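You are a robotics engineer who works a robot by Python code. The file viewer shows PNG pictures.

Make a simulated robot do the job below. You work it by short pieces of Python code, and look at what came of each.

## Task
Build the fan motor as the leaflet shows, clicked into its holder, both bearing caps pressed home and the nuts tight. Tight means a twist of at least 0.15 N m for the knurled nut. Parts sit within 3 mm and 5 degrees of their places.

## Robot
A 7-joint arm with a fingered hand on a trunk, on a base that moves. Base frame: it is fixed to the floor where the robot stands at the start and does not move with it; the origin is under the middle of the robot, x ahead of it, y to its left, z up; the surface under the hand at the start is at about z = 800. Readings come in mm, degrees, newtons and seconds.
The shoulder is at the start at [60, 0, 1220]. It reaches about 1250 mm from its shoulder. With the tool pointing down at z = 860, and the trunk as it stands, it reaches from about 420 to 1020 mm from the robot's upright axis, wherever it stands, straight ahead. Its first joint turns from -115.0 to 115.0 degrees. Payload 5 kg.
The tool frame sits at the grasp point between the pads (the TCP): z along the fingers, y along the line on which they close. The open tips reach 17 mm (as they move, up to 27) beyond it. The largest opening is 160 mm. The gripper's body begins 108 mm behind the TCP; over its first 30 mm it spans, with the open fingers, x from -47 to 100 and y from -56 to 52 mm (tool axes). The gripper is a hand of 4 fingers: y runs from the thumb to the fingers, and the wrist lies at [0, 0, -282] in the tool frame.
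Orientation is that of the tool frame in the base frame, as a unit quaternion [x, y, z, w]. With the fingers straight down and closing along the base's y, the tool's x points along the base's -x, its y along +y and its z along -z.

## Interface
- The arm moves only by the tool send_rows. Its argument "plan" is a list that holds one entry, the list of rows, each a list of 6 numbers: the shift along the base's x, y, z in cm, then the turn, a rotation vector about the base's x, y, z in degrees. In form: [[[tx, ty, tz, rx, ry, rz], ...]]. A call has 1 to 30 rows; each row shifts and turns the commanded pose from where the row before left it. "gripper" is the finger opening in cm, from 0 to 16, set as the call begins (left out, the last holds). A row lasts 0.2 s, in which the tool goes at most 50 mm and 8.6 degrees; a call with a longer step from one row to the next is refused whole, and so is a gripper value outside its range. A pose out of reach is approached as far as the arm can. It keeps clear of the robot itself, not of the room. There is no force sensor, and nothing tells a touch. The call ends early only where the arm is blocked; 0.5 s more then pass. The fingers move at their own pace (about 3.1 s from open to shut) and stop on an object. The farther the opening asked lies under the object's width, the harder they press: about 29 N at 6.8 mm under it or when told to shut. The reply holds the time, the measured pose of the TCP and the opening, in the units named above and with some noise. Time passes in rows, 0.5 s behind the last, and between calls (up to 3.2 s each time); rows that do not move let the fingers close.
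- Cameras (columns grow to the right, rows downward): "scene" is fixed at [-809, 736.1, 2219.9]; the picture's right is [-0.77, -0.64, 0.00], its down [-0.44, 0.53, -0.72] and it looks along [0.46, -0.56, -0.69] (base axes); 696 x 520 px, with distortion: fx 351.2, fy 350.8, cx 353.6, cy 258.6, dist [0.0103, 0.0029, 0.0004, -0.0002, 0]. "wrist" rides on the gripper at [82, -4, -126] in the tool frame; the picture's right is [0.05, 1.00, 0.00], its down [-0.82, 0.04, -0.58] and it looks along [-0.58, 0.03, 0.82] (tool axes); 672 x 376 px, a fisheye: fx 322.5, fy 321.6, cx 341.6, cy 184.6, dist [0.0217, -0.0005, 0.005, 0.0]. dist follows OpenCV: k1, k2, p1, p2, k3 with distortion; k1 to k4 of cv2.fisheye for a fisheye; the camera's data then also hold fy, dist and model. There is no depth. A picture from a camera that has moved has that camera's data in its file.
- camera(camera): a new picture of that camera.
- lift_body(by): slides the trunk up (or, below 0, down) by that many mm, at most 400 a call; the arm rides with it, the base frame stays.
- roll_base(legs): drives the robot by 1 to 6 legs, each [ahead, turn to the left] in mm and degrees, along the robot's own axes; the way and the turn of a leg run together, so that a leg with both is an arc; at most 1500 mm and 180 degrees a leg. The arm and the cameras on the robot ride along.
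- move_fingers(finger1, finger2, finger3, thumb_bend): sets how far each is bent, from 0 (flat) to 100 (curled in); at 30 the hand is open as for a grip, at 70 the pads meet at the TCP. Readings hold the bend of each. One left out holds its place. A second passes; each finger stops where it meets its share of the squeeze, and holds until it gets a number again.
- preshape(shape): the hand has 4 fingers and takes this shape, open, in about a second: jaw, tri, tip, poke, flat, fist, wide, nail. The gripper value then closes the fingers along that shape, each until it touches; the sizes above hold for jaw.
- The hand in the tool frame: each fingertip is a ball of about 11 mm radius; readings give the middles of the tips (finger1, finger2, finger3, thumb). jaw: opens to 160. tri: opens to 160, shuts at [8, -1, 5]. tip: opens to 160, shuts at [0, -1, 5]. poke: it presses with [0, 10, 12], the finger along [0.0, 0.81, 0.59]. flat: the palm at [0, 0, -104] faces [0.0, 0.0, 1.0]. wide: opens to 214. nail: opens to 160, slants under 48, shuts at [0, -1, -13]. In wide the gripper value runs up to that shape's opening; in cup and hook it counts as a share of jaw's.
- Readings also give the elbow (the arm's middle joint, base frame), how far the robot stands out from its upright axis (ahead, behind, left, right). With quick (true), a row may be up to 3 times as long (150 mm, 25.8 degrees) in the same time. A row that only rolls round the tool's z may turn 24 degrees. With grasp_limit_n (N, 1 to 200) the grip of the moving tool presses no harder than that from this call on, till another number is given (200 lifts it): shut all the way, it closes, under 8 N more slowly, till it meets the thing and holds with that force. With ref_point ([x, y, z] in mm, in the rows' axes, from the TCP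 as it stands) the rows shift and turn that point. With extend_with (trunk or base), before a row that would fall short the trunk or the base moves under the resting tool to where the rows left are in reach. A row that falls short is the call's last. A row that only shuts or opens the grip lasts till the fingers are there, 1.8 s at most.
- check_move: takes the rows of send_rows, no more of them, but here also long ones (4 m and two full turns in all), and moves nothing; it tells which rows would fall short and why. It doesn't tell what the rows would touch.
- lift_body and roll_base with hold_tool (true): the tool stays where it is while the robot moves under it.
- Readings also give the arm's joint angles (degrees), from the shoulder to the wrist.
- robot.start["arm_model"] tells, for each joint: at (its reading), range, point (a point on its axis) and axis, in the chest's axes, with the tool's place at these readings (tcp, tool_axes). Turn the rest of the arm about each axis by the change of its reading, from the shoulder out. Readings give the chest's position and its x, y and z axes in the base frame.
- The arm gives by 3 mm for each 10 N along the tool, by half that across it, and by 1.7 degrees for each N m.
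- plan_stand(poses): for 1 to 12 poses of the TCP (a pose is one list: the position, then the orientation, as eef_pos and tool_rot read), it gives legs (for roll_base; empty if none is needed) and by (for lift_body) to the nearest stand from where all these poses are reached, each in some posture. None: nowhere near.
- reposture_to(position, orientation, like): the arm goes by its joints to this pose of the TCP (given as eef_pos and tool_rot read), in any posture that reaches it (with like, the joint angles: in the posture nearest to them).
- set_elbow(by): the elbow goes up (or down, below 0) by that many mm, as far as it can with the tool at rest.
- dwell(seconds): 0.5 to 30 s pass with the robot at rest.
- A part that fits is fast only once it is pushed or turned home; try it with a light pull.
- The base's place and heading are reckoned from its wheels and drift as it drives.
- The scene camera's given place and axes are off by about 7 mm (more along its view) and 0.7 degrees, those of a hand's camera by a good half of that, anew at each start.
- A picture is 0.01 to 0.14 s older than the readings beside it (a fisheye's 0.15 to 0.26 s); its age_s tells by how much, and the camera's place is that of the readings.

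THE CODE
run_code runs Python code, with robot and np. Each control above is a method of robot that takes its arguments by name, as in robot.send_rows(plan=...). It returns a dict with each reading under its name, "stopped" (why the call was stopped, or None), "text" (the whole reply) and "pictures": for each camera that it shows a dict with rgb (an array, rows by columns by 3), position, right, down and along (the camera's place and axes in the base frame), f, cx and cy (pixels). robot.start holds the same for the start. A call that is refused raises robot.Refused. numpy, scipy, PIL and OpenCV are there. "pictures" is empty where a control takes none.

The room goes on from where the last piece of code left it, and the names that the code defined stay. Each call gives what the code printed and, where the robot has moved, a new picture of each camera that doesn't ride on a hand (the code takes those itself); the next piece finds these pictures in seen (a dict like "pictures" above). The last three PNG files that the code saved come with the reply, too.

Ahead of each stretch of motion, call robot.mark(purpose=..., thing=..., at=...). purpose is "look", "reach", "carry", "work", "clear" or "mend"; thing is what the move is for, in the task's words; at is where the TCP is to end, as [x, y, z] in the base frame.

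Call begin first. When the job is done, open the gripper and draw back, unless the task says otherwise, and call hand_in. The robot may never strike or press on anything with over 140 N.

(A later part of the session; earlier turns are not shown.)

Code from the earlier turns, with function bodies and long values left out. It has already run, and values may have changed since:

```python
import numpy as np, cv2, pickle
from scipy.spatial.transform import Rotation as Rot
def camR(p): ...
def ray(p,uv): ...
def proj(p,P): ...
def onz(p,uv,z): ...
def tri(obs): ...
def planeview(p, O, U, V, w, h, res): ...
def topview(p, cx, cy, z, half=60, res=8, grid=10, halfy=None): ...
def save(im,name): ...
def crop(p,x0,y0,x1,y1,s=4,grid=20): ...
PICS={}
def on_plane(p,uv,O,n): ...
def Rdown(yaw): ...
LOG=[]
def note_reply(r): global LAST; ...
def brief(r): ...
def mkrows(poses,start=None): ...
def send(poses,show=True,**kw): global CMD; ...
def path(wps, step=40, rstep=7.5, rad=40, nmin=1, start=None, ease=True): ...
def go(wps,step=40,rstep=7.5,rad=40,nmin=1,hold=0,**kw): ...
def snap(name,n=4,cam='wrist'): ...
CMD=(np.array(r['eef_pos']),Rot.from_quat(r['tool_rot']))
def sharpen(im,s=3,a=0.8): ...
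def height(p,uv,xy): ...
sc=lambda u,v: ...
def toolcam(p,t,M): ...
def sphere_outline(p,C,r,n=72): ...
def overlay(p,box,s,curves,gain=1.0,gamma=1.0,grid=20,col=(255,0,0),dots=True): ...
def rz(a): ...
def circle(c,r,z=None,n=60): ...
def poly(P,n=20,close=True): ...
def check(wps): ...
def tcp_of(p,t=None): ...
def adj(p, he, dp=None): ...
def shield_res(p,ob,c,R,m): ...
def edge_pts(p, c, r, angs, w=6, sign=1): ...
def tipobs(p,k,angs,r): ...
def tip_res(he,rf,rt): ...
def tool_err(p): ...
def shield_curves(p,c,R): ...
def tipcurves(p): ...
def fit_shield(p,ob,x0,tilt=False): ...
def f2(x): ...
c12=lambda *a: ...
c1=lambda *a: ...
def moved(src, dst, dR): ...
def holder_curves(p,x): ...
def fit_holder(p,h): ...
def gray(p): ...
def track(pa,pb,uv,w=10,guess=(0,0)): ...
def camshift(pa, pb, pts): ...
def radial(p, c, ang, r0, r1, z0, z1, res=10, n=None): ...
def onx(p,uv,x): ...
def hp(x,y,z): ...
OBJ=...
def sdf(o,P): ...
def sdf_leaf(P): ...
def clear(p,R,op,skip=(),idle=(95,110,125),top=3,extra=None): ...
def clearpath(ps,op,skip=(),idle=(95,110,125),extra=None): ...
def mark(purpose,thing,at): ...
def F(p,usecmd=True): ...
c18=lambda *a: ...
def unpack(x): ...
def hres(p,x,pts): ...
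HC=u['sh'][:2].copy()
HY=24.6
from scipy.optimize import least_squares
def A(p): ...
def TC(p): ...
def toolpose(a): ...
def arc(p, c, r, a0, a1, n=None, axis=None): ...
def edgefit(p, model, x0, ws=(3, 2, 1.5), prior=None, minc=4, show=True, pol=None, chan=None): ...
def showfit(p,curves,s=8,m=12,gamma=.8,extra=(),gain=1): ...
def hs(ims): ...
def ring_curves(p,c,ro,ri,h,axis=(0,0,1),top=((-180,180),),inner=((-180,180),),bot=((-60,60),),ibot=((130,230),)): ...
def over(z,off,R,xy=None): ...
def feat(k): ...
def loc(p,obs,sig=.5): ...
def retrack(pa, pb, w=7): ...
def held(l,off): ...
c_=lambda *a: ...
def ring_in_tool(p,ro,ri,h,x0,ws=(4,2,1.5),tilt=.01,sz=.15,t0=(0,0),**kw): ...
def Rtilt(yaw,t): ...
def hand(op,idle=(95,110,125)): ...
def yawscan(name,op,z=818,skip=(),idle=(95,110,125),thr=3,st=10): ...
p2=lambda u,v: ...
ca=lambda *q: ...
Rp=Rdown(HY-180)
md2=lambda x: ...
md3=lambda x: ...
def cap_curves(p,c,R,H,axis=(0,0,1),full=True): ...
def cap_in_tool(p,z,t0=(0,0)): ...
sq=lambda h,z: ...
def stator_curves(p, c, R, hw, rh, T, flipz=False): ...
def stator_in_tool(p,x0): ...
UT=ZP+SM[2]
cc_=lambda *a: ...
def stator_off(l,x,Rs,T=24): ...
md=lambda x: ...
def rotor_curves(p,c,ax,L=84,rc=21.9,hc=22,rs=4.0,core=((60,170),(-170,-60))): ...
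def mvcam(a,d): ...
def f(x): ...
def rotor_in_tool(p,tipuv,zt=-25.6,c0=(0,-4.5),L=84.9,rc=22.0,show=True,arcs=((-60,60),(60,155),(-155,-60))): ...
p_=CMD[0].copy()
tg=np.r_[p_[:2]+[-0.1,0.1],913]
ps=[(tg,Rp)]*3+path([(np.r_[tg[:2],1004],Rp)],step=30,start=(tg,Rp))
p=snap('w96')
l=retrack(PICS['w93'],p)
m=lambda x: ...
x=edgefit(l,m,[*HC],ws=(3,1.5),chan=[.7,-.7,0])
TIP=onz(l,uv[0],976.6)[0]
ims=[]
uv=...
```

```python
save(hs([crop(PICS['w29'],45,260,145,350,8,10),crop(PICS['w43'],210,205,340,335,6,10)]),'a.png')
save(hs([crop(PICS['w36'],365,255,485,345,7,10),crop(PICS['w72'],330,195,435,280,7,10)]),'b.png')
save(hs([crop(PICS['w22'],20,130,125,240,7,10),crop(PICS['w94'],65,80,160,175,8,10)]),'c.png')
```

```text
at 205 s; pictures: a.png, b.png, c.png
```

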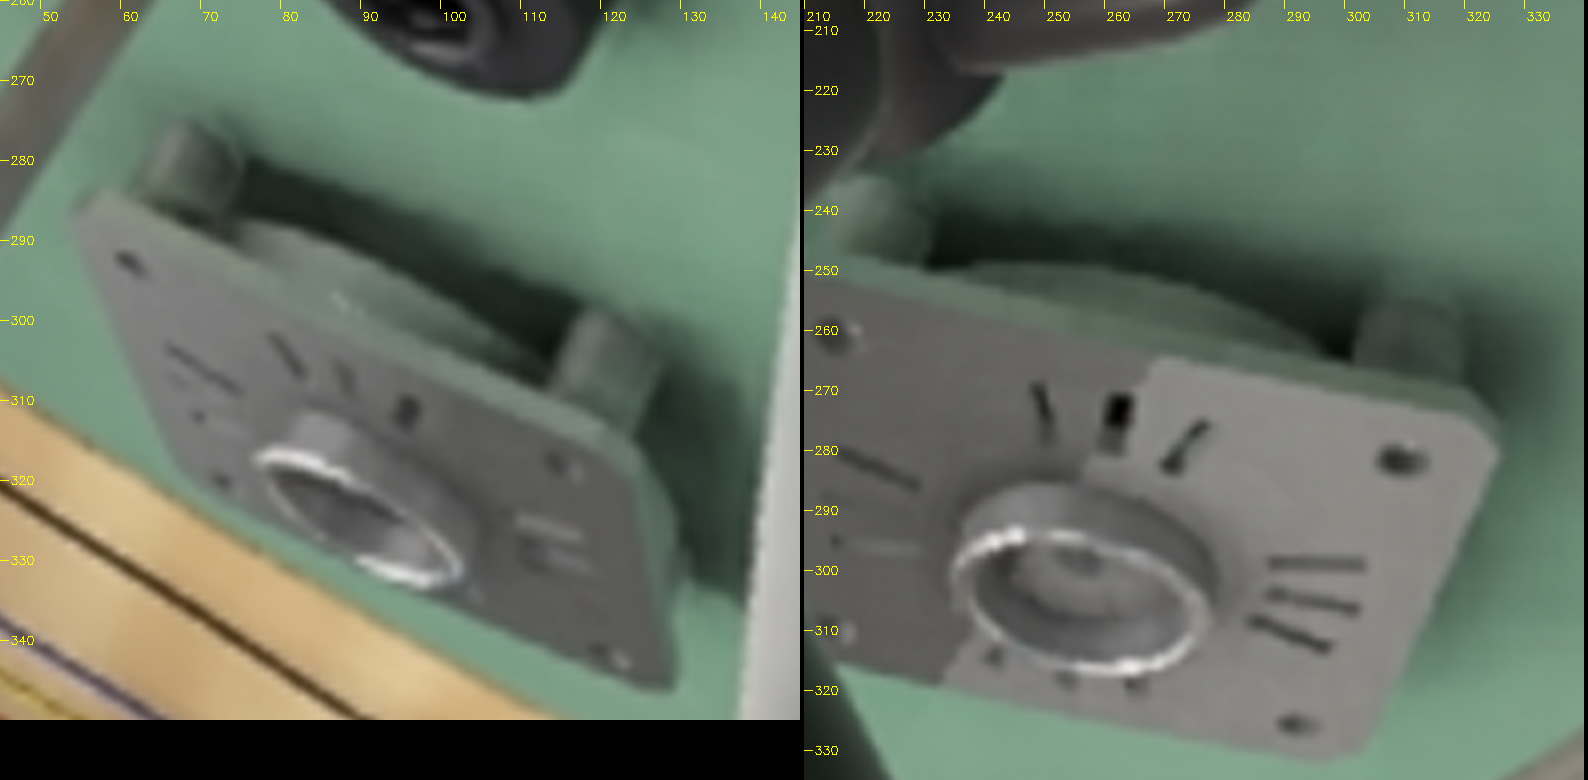

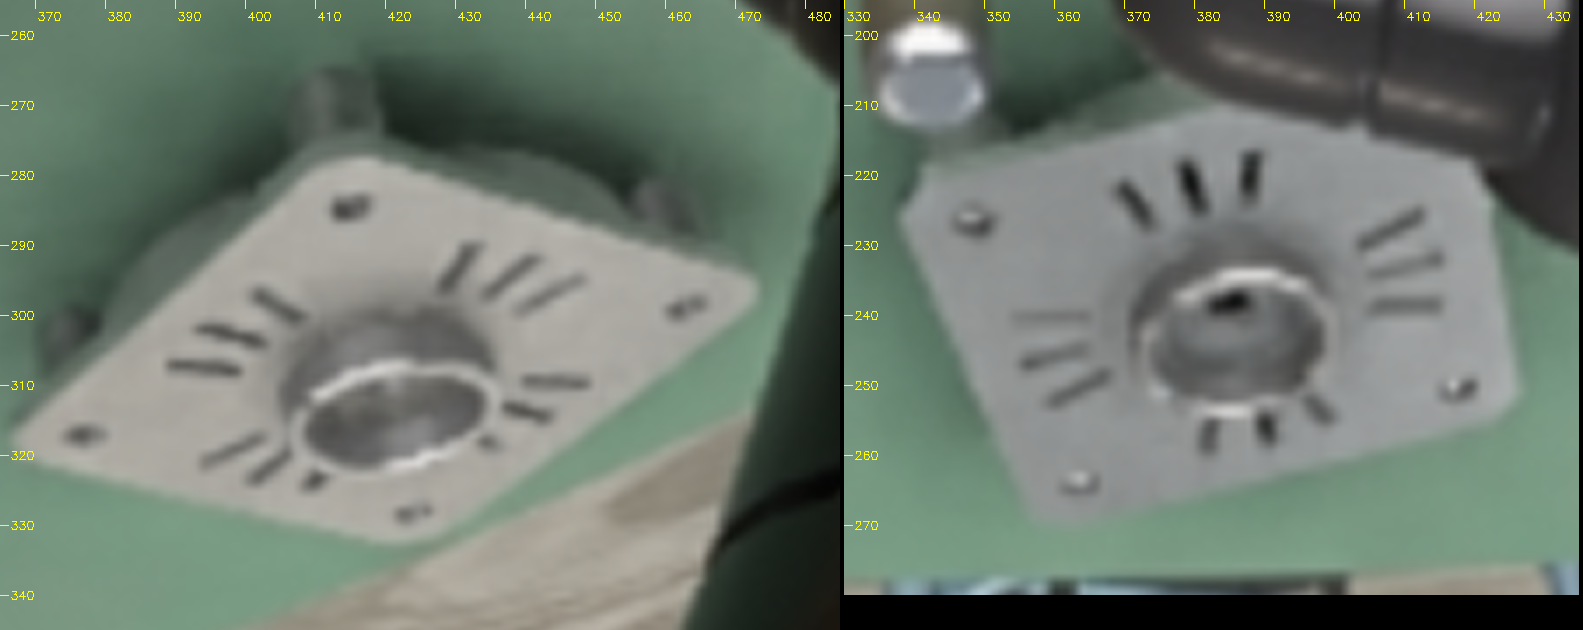

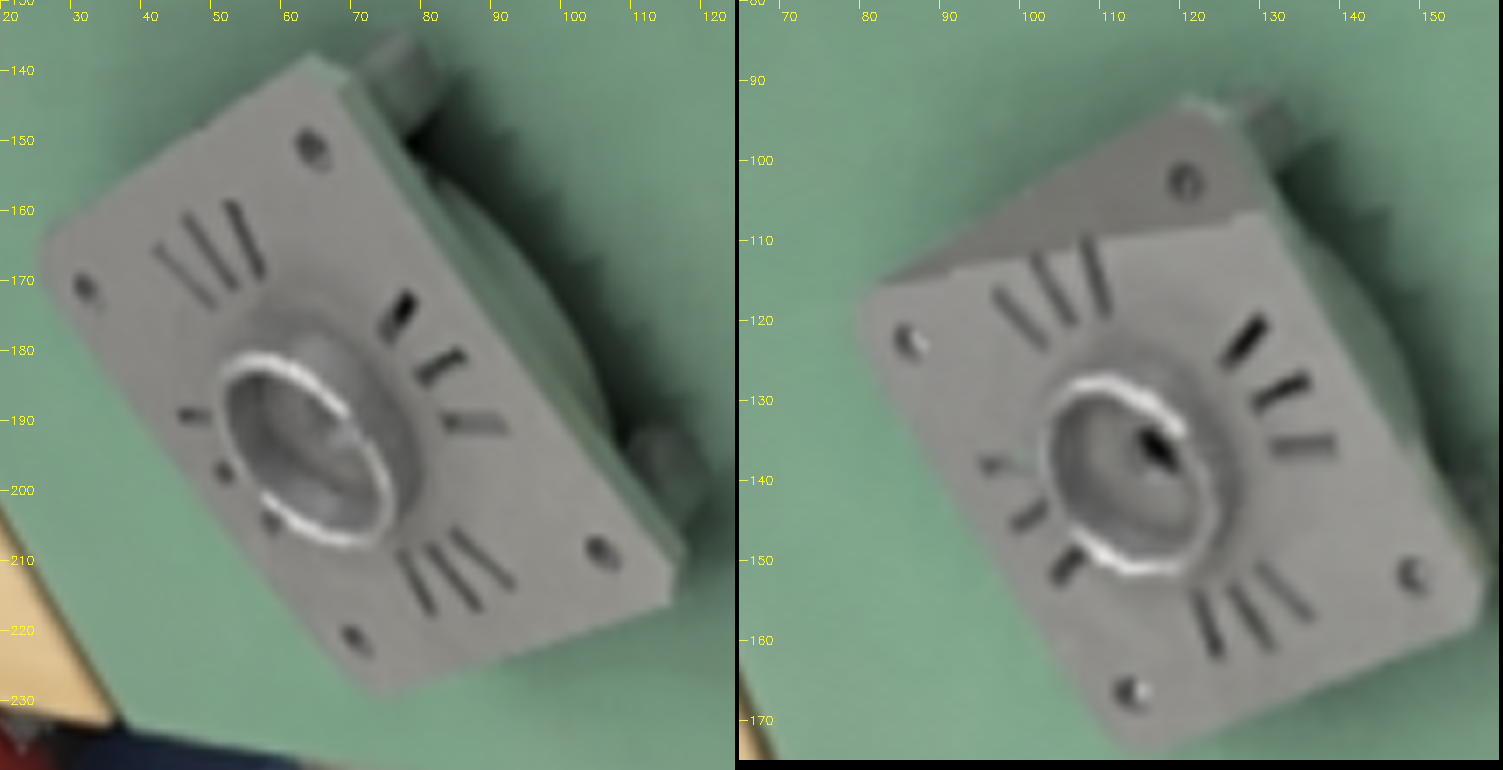

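```python
FO={'w29':[(60.8,292.7),(115.5,318),(121,342),(72.5,320)],'w43':[(310,282),(292,325.7),(214.5,261)],'w36':[(414.8,284.6),(463,298.8),(424,328.2),(377,317.2)],
'w72':[(348.3,226.6),(363.6,263.8),(417.5,250.4)],'w22':[(64.6,151),(106,208.8),(70.5,221.4),(32.6,171.5)],'w94':[(120.8,102.7),(149.5,152),(114.4,166.7),(86.5,122.8)]}
def fpts(x,a=32,z=0): return np.array([np.r_[x[:2],x[2]]+rz(x[3])@np.array([sx*a,sy*a,z]) for sx,sy in((1,1),(1,-1),(-1,-1),(-1,1))])
def f(x):
    r=[]
    for n,us in FO.items():
        q=proj(A(PICS[n]),fpts(x,x[4]))
        for u in us: r.append(q[np.argmin(np.linalg.norm(q-u,axis=1))]-u)
    return np.concatenate(r)
so=least_squares(f,[551,392,821,45,32]); print(so.x.round(2),so.fun.round(1))
def front_model(x,hw=42,th=4,post=17,sk=(40,10)):
    c=np.r_[x[:3]]; Rz=rz(x[3]); L=[]
    ch=4; ring=np.array([[hw,hw-ch],[hw,-hw+ch],[hw-ch,-hw],[-hw+ch,-hw],[-hw,-hw+ch],[-hw,hw-ch],[-hw+ch,hw],[hw-ch,hw],[hw,hw-ch]])
    for z in(0,-th): L.append(np.vstack([np.linspace(c+Rz@np.r_[ring[i],z],c+Rz@np.r_[ring[i+1],z],12 if i%2==0 else 2) for i in range(8)]))
    th_=np.radians(np.arange(0,360,15)); ci=lambda q,r:q+r*np.c_[np.cos(th_),np.sin(th_),0*th_]
    for q in fpts(x): L+= [ci(q,2.7)[::3],ci(q-[0,0,th+post],6)[::2]]
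    L+=[ci(c-[0,0,th+sk[1]],sk[0]),ci(c+[0,0,7],14.6),ci(c,4.7)[::2]]
    return L
ims=[]
for n in('w43','w36','w22'):
    a=A(PICS[n]); us=np.array(FO[n]); q=proj(a,fpts(so.x)); 
    g=lambda y:np.concatenate([proj(a,fpts([y[0],y[1],so.x[2],y[2]]))[np.argmin(np.linalg.norm(q-u,axis=1))]-u for u in us])
    y=least_squares(g,[551,392,45]).x; print(n,y); ims.append(showfit(a,front_model([y[0],y[1],so.x[2],y[2]],post=so.x[2]-804),6,5))
save(hs(ims[:2]),'a.png'); save(ims[2],'b.png')
```

```text
[551.01 390.53 820.43  44.55  32.24] [ 1.7  0.4  0.8  0.1  1.  -0.5  1.5 -0.  -1.3 -0.6 -0.5 -0.3  0.  -0.6  0.5  0.   0.6  0.5  0.1  0.5 -0.1  0.2  0.8 -1.6  0.7 -0.7  1.4 -0.9 -0.4  0.2  0.
  0.4  0.1  0.3 -0.6 -0.  -1.   0.  -0.6  0.6 -1.3  0.8 -1.6  0.1]
w43 [550.52431429 390.23055248  44.68532571]
w36 [551.73081714 390.74202661  44.90590377]
w22 [551.5141831  390.18088921  44.56931198]
at 205 s; pictures: a.png, b.png
```

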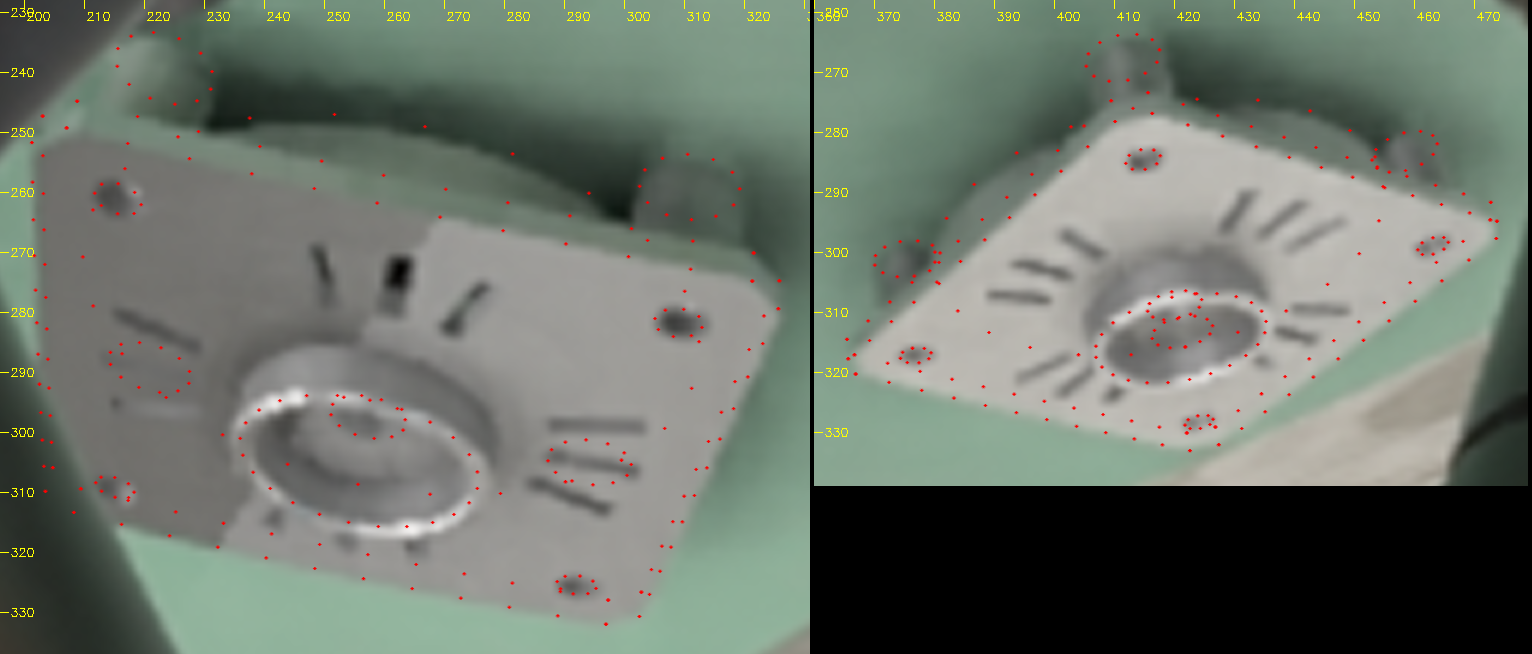

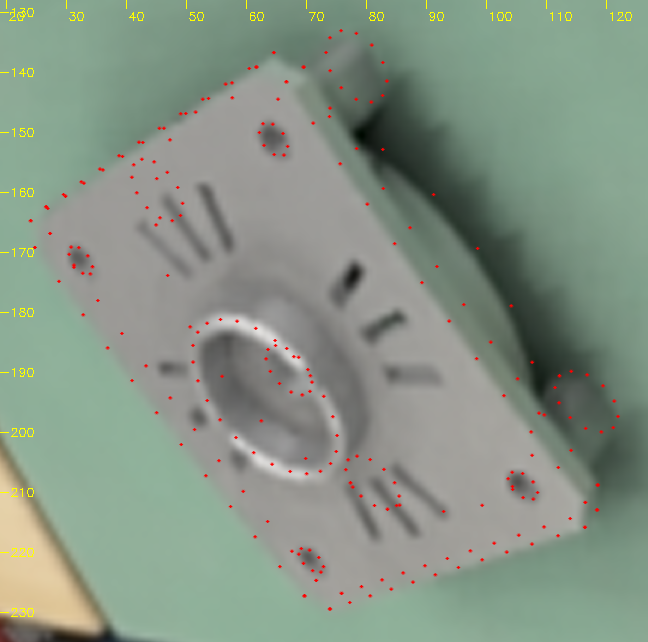

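```python
FX=so.x.copy()
Rf=Rdown(44.6-180); tgf=np.array([551.2,390.4,880])-Rf.apply([0,-1,0])-[0,1,0]
wps=[(np.array([640,280,1008]),Rdown(-146)),(np.r_[tgf[:2],935],Rf),(tgf,Rf)]
ps=path(wps,step=42,rstep=6,rad=60); print(len(ps),clearpath(ps,28,idle=(125,)))
mark('reach','front shield',[tgf[0],tgf[1],823])
r=send(ps)
r=robot.preshape(shape='jaw'); note_reply(r); SHAPE='jaw'; brief(r)
p=snap('w97'); save(crop(p,200,0,480,230,5,10),'a.png')
```

```text
9 [(24.5, 'shaft'), (50.4, 'stud1'), (52.5, 'front'), (58.9, 'stud3'), (64.2, 'stator')]
t 207.0 pos [552.3, 389.9, 879.6] err [ 0.4  1.2 -0.4] rerr [ 0.15 -0.06  0.32] grip 27.4 stop None q [-12.1, 36.9, -15.7, 131.0, 36.5, 16.0, 50.0]
t 207.9 pos [552.2, 389.9, 879.8] err [ 0.3  1.2 -0.2] rerr [0.36 0.02 0.32] grip 157.9 stop None q [-11.9, 36.8, -15.5, 131.1, 36.6, 15.9, 49.9]
at 208 s; pictures: scene, a.png
```

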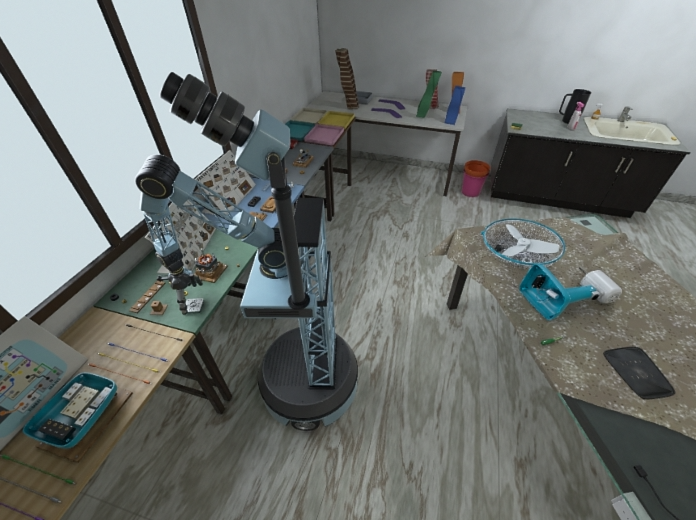

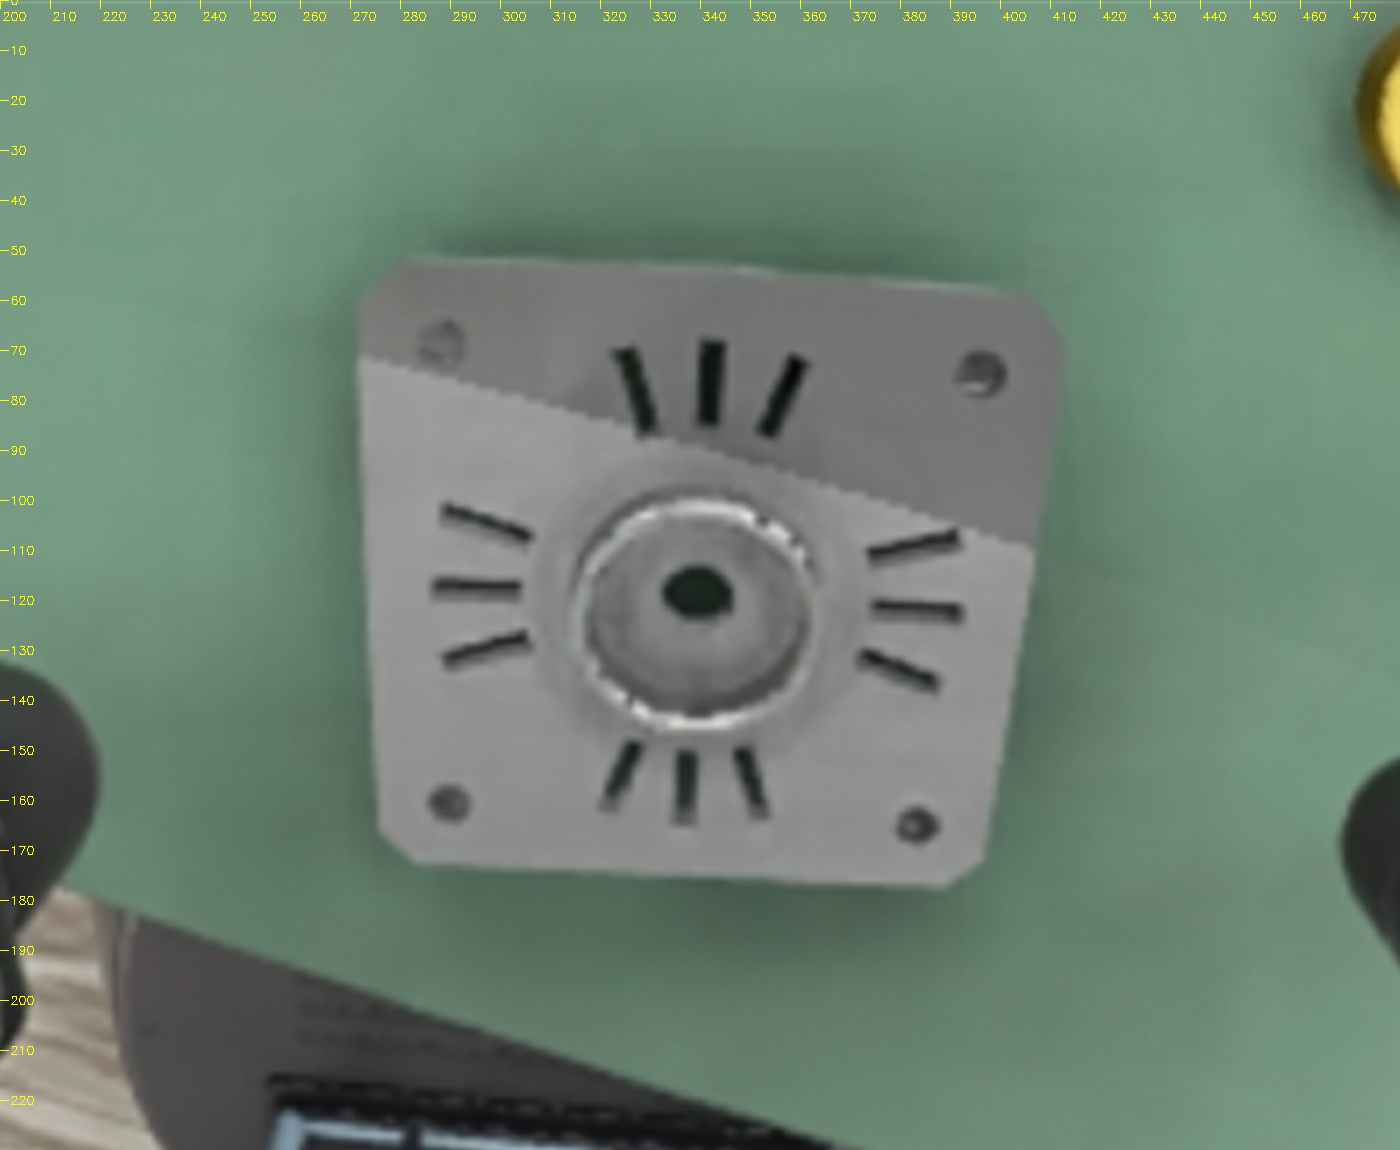

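```python
t=TC(p)
def fpose(x):  # shield frame in the tool frame: z of the shield points up (= -z of the tool); x = [cx,cy,cz,yaw,rx,ry]
    return np.array(x[:3]),(Rot.from_rotvec([x[4],x[5],0],degrees=True)*Rot.from_euler('z',x[3],degrees=True)).as_matrix()
def fcurves(cam,x,hw=41.5,hr=2.9,r1=22.5,r2=33.5,sw=1.25,sides=(0,1,2,3),holes=(0,1,2,3),slots=True):
    c,Rm=fpose(x); W=lambda P:c+np.array(P,float)@Rm.T; L=[]
    for k in sides:
        Q=rz(90*k); L.append(W([Q@np.array([hw,s,0]) for s in np.linspace(-33,33,16)]))
    th=np.radians(np.linspace(0,330,12))
    for k in holes:
        q=rz(90*k)@np.array([32,32,0]); L.append(W(q+hr*np.c_[np.cos(th),np.sin(th),0*th]))
    if slots:
        for k in range(4):
            for d in(-15,0,15):
                Q=rz(90*k+d)
                for s in(-sw,sw): L.append(W([Q@np.array([rr,s,0]) for rr in np.linspace(r1+2,r2-2,4)]))
    return L
m=lambda x:fcurves(t,x[:6],x[6],x[7],slots=False)
x=edgefit(t,m,[0,-1,60,0,0,0,41.5,2.9],ws=(4,2,1.5),prior=lambda x:np.array([x[4]/.3,x[5]/.3]),minc=2)
save(showfit(t,fcurves(t,x[:6],x[6],x[7]),8),'a.png'); e,Rt=toolpose(A(p)); print(e+Rt.apply(x[:3]),e)
XS=x.copy()
```

```text
fit [-1.09 -0.62 60.36  0.36  0.05 -1.23 42.27  2.76] sd [0.16 0.05 0.32 0.09 0.22 0.23 0.08 0.06] used 110/112 rms 0.42
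[550.78991165 389.80431744 819.16825534] [552.05038778 389.83436933 879.53131567]
at 208 s; pictures: a.png
```

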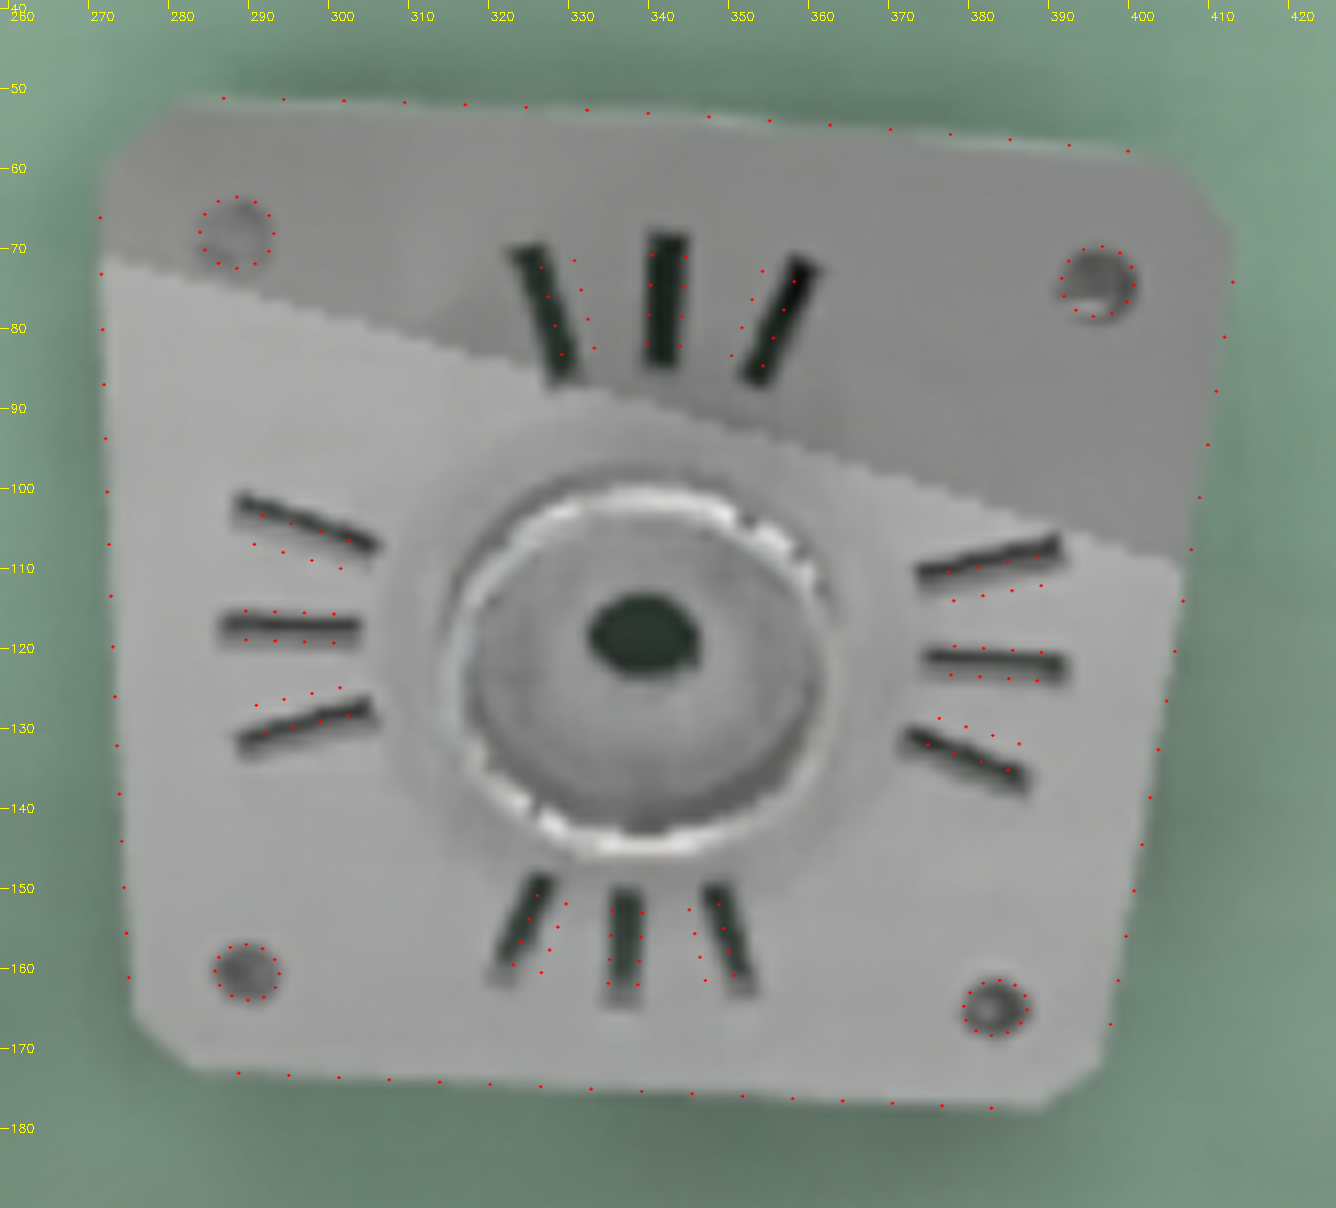

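```python
Rf2=Rf*Rot.from_euler('z',0.3,degrees=True)
tg=CMD[0]+Rf.apply([-0.8,0.3,0]); tg[2]=823.6
ps=path([(tg,Rf2)],step=9,nmin=8); r=send(ps+[ps[-1]],gripper=10.5,grasp_limit_n=200)
p=snap('w98'); save(crop(p,180,40,500,280,4,10),'a.png'); print(LAST['fingertips'])
```

```text
t 209.9 pos [551.8, 389.1, 822.7] err [ 0.3  1.2 -0.9] rerr [ 0.15 -0.06  0.11] grip 104.7 stop None q [-5.7, 43.3, -8.4, 129.7, 39.7, 9.3, 46.8]
[[29.9, 63.4, 5.8], [-0.8, 63.1, 5.5], [-30.1, 62.8, 6.4], [0.3, -66.4, 3.8]]
at 210 s; pictures: scene, a.png
```

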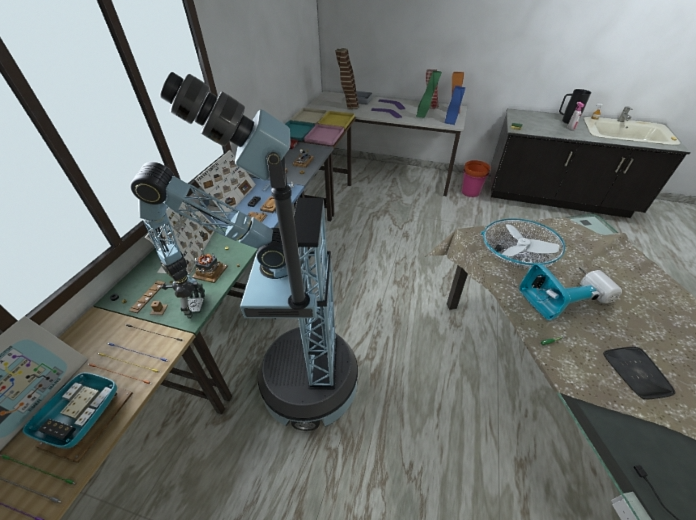

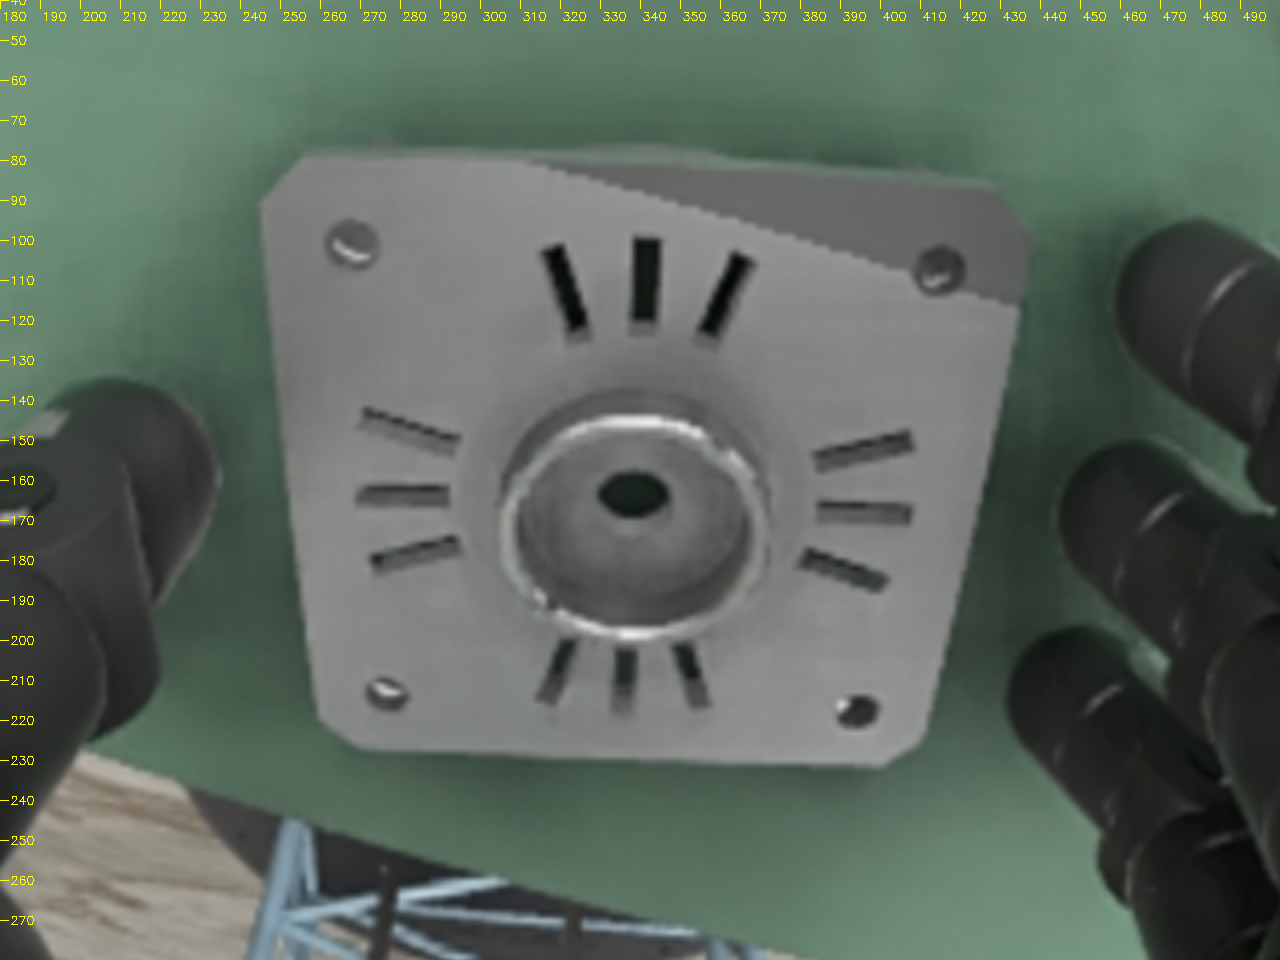

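```python
def front_in_tool(p,x0,show=True,sides=(1,2,3)):
    t=TC(p); m=lambda x:fcurves(t,x,42.2,3.0,sides=sides,slots=False)
    x=edgefit(t,m,x0,ws=(4,2,1.5),minc=2,show=show); return x,showfit(t,m(x),6)
x98,im=front_in_tool(p,[0,-1,3,0,0,0]); save(im,'a.png')
```

```text
fit [-0.21 -1.18  4.07 -0.19 -0.   -0.23] sd [0.06 0.04 0.09 0.06 0.15 0.1 ] used 90/96 rms 0.26
at 210 s; pictures: a.png
```

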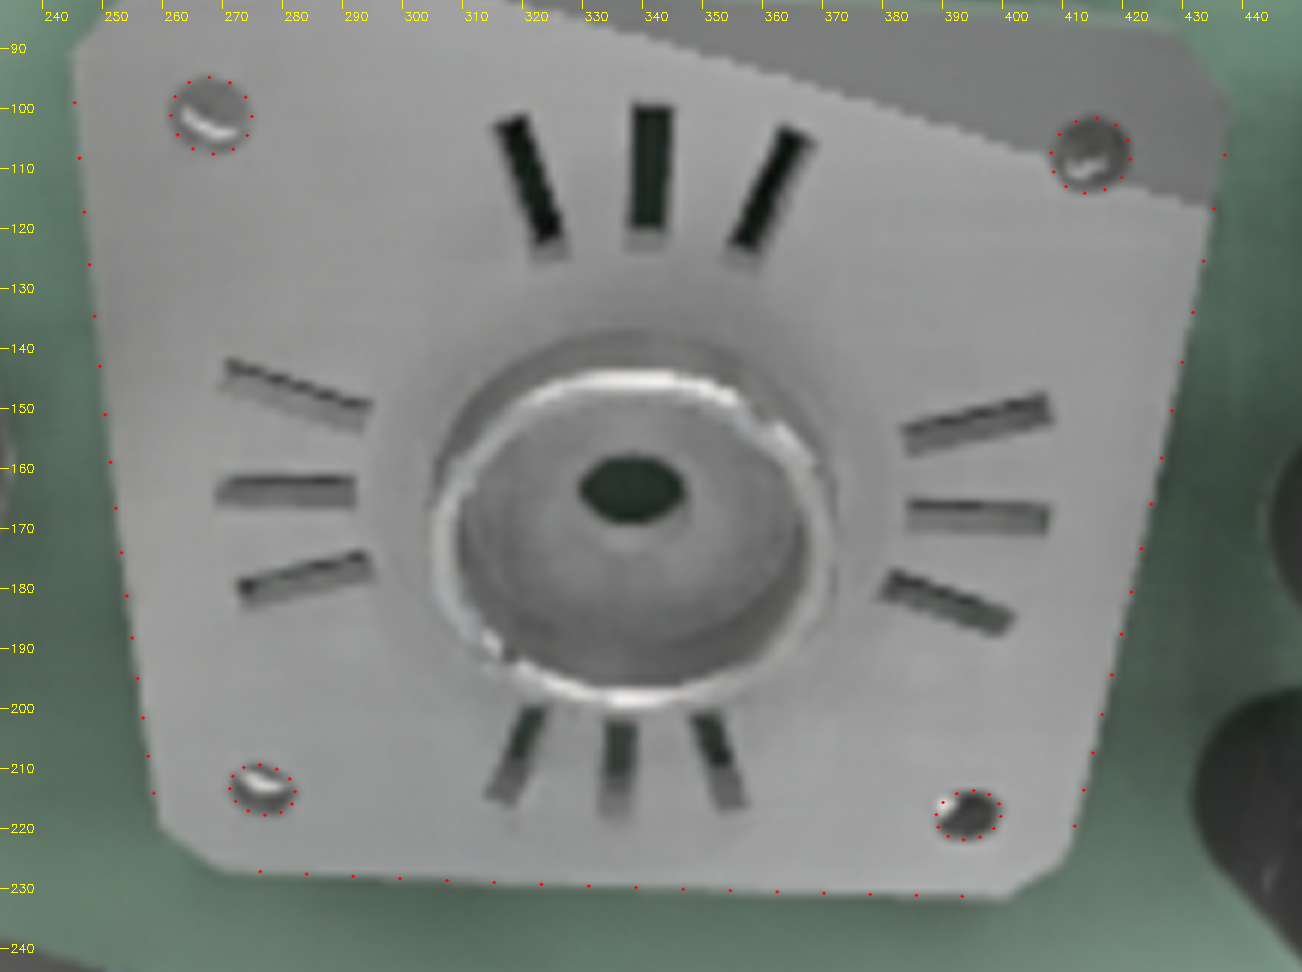

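```python
tg=CMD[0]+[0,0,-1.2]
r=send([(tg,Rf2)],show=False)
r=send([(tg,Rf2)]*4,gripper=0,grasp_limit_n=7)
r=send([(tg,Rf2)]*2,gripper=0,grasp_limit_n=16)
mark('carry','front shield',[HC[0],HC[1],915])
r=send([(tg+[0,0,d],Rf2) for d in(4,12,24,36,42,42)])
p=snap('w99'); print(LAST['fingertips']); x99,im=front_in_tool(p,[0,-1,3,0,0,0]); save(crop(p,180,40,500,280,4,10),'a.png')
```

```text
t 212.4 pos [551.8, 388.2, 821.6] err [ 0.3  0.3 -0.8] rerr [ 0.15 -0.06  0.11] grip 80.7 stop None q [-5.5, 43.4, -8.2, 129.7, 39.8, 9.1, 46.7]
t 213.0 pos [551.8, 388.2, 821.3] err [ 0.3  0.3 -1.1] rerr [ 0.15 -0.06  0.11] grip 78.8 stop None q [-5.5, 43.5, -8.2, 129.6, 39.8, 9.1, 46.7]
t 214.4 pos [552.8, 389.7, 863.7] err [ 1.3  1.8 -0.7] rerr [ 0.3  -0.13  0.11] grip 78.7 stop None q [-10.1, 38.6, -13.5, 130.8, 37.9, 14.0, 49.0]
[[29.4, 46.9, 6.4], [-0.5, 46.9, 6.4], [-30.9, 48.4, 6.0], [-0.2, -53.5, 4.2]]
fit [-0.65 -2.17  1.87 -0.18 -0.29 -0.63] sd [0.09 0.05 0.13 0.08 0.18 0.13] used 88/96 rms 0.40
at 214 s; pictures: scene, a.png
```

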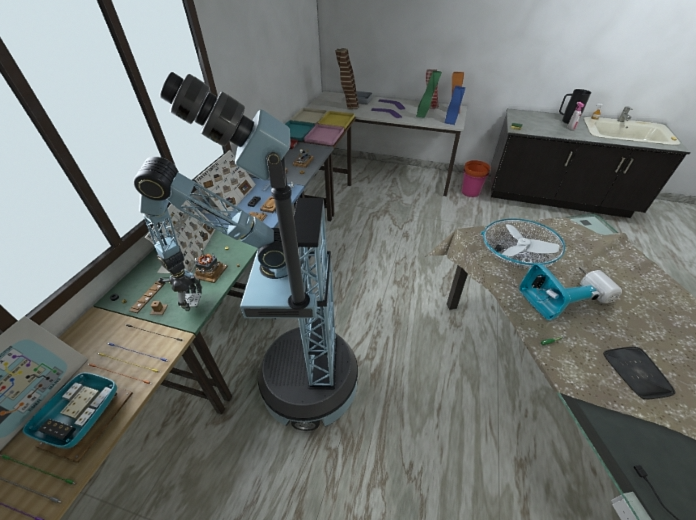

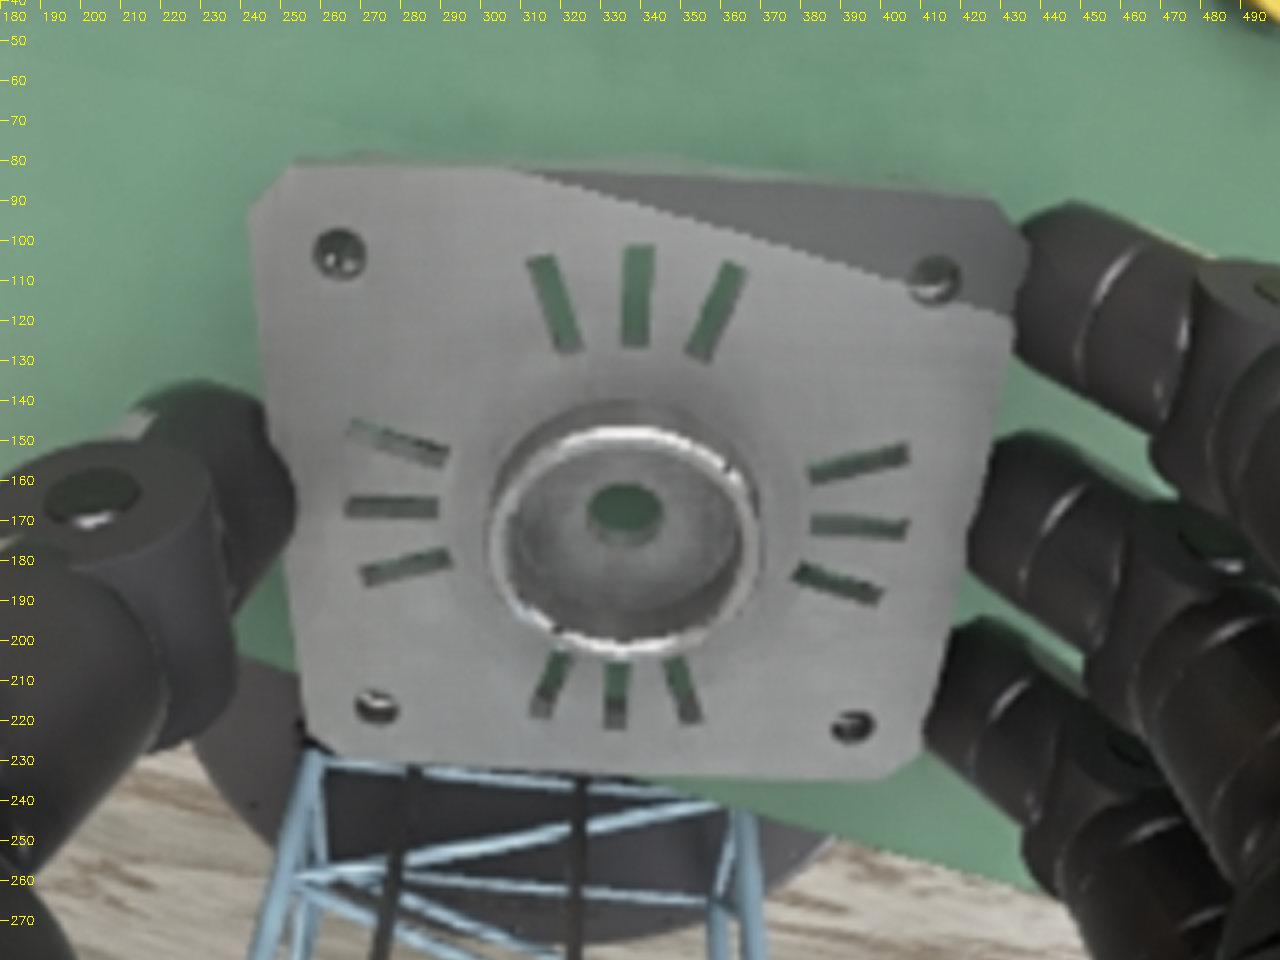

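```python
OBJ.pop('front',None)
c,Rm=fpose(x99-np.array([0,0,0,0,x98[4],x98[5]])*0.5)
def Rfor(x):  # tool orientation that puts the shield level and square to the holder
    return Rp*Rot.from_matrix(fpose(x)[1]).inv()
Rg=Rfor(x99-np.array([0,0,0,0,x98[4],x98[5]])*0.5)
tgh=np.r_[HC+[0.3,0],0]-Rg.apply(c)-np.array([0.9,1.0,0]); tgh[2]=1008
ex=np.array([[sx*32,sy*32-2,15,7] for sx in(1,-1) for sy in(1,-1)]+[[40*np.cos(k),40*np.sin(k)-2,10,5] for k in np.arange(0,6.28,.3)])
wps=[(np.array([560,380,935]),Rf2),(np.array([615,310,1022]),Rdown(-146)),(np.r_[tgh[:2],1014],Rg),(tgh,Rg)]
ps=path(wps,step=38,rstep=5,rad=60); print(len(ps),clearpath(ps,80,idle=(50,),extra=ex))
r=send(ps+[ps[-1]]*2)
p=snap('w100'); save(crop(p,220,0,460,250,5,10),'a.png')
```

```text
11 [(22.6, 'shaft'), (58.6, 'stud0'), (58.9, 'stud1'), (59.1, 'stud2'), (59.5, 'stud3')]
t 217.4 pos [713.8, 191.3, 1008.2] err [-0.3  0.2  0.2] rerr [ 0.07 -0.    0.18] grip 78.4 stop None q [0.2, 29.8, -36.0, 122.0, 30.1, 36.6, 49.1]
at 217 s; pictures: scene, a.png
```

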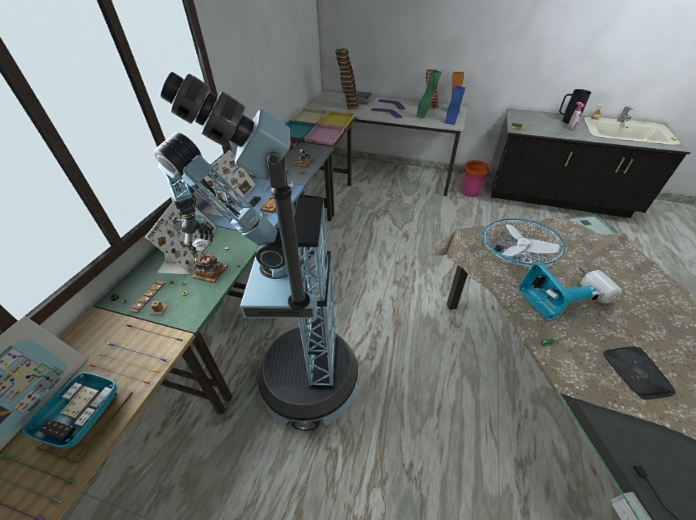

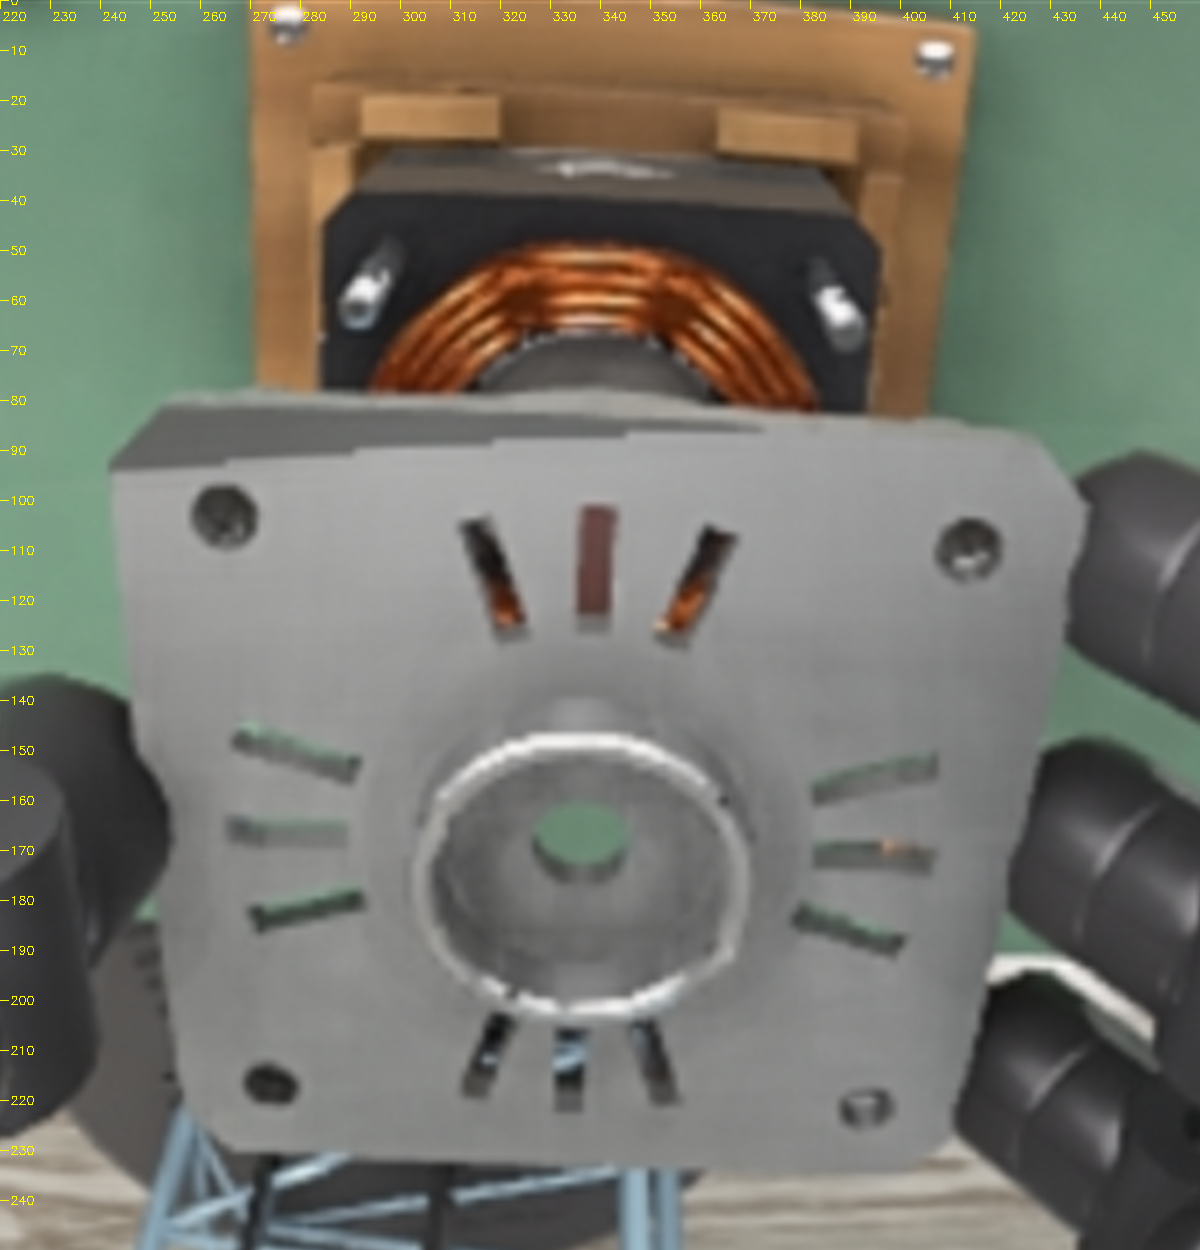

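```python
def sub(pa,keys):
    q=dict(pa); q['obs']={k:pa['obs'][k] for k in keys if k in pa['obs']}; return q
l=retrack(sub(PICS['w81'],['u++','u+-','s++','s+-','Xo2','Xo1','Xo-1','Xo-2']),p)
x100,im=front_in_tool(p,x99); save(im,'a.png')
def front_off(l,x):
    e,Rt=toolpose(l); c,Rm=fpose(x); Mw=Rt.as_matrix()@Rm; cw=e+Rt.apply(c)
    print('plate top centre',(cw-np.r_[HC,0]).round(2),'hole bottom from tip',(cw+Mw@[0,0,4]-TIP).round(2),'tilt',np.degrees(-Mw[:2,2]).round(2),'yaw off',round(np.degrees(np.arctan2(Mw[1,0],Mw[0,0]))-HY,2))
    out=[]
    for sx,sy in((1,1),(1,-1),(-1,1),(-1,-1)):
        q=cw+Mw@np.array([32*sx,-32*sy,19.5]); out.append(q-hp(32*sx,32*sy,UT))
    print('post feet from stud tips',np.array(out).round(2).tolist(),'mean',np.mean(out,0).round(2)); return np.mean(out,0)
d=front_off(l,x100)
```

```text
loc [ 1.02  1.19 -0.69  0.03  0.05  0.01] res {'u++': [0.1, -0.2], 'u+-': [0.1, -0.3], 's++': [0.1, -0.7], 's+-': [0.2, -0.6], 'Xo2': [-0.2, 0.3], 'Xo1': [-0.2, 0.3], 'Xo-1': [0.1, 0.6], 'Xo-2': [-0.4, 0.4]}
fit [-0.53 -2.12  1.79 -0.14 -0.15 -0.73] sd [0.08 0.05 0.11 0.07 0.18 0.11] used 90/96 rms 0.42
plate top centre [   0.64    0.32 1005.52] hole bottom from tip [-0.11  0.2  24.92] tilt [ 0.32 -0.05] yaw off 0.16
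post feet from stud tips [[0.42, 0.38, 59.68], [0.58, 0.45, 59.48], [0.49, 0.22, 59.98], [0.65, 0.29, 59.78]] mean [ 0.53  0.34 59.73]
at 217 s; pictures: a.png
```

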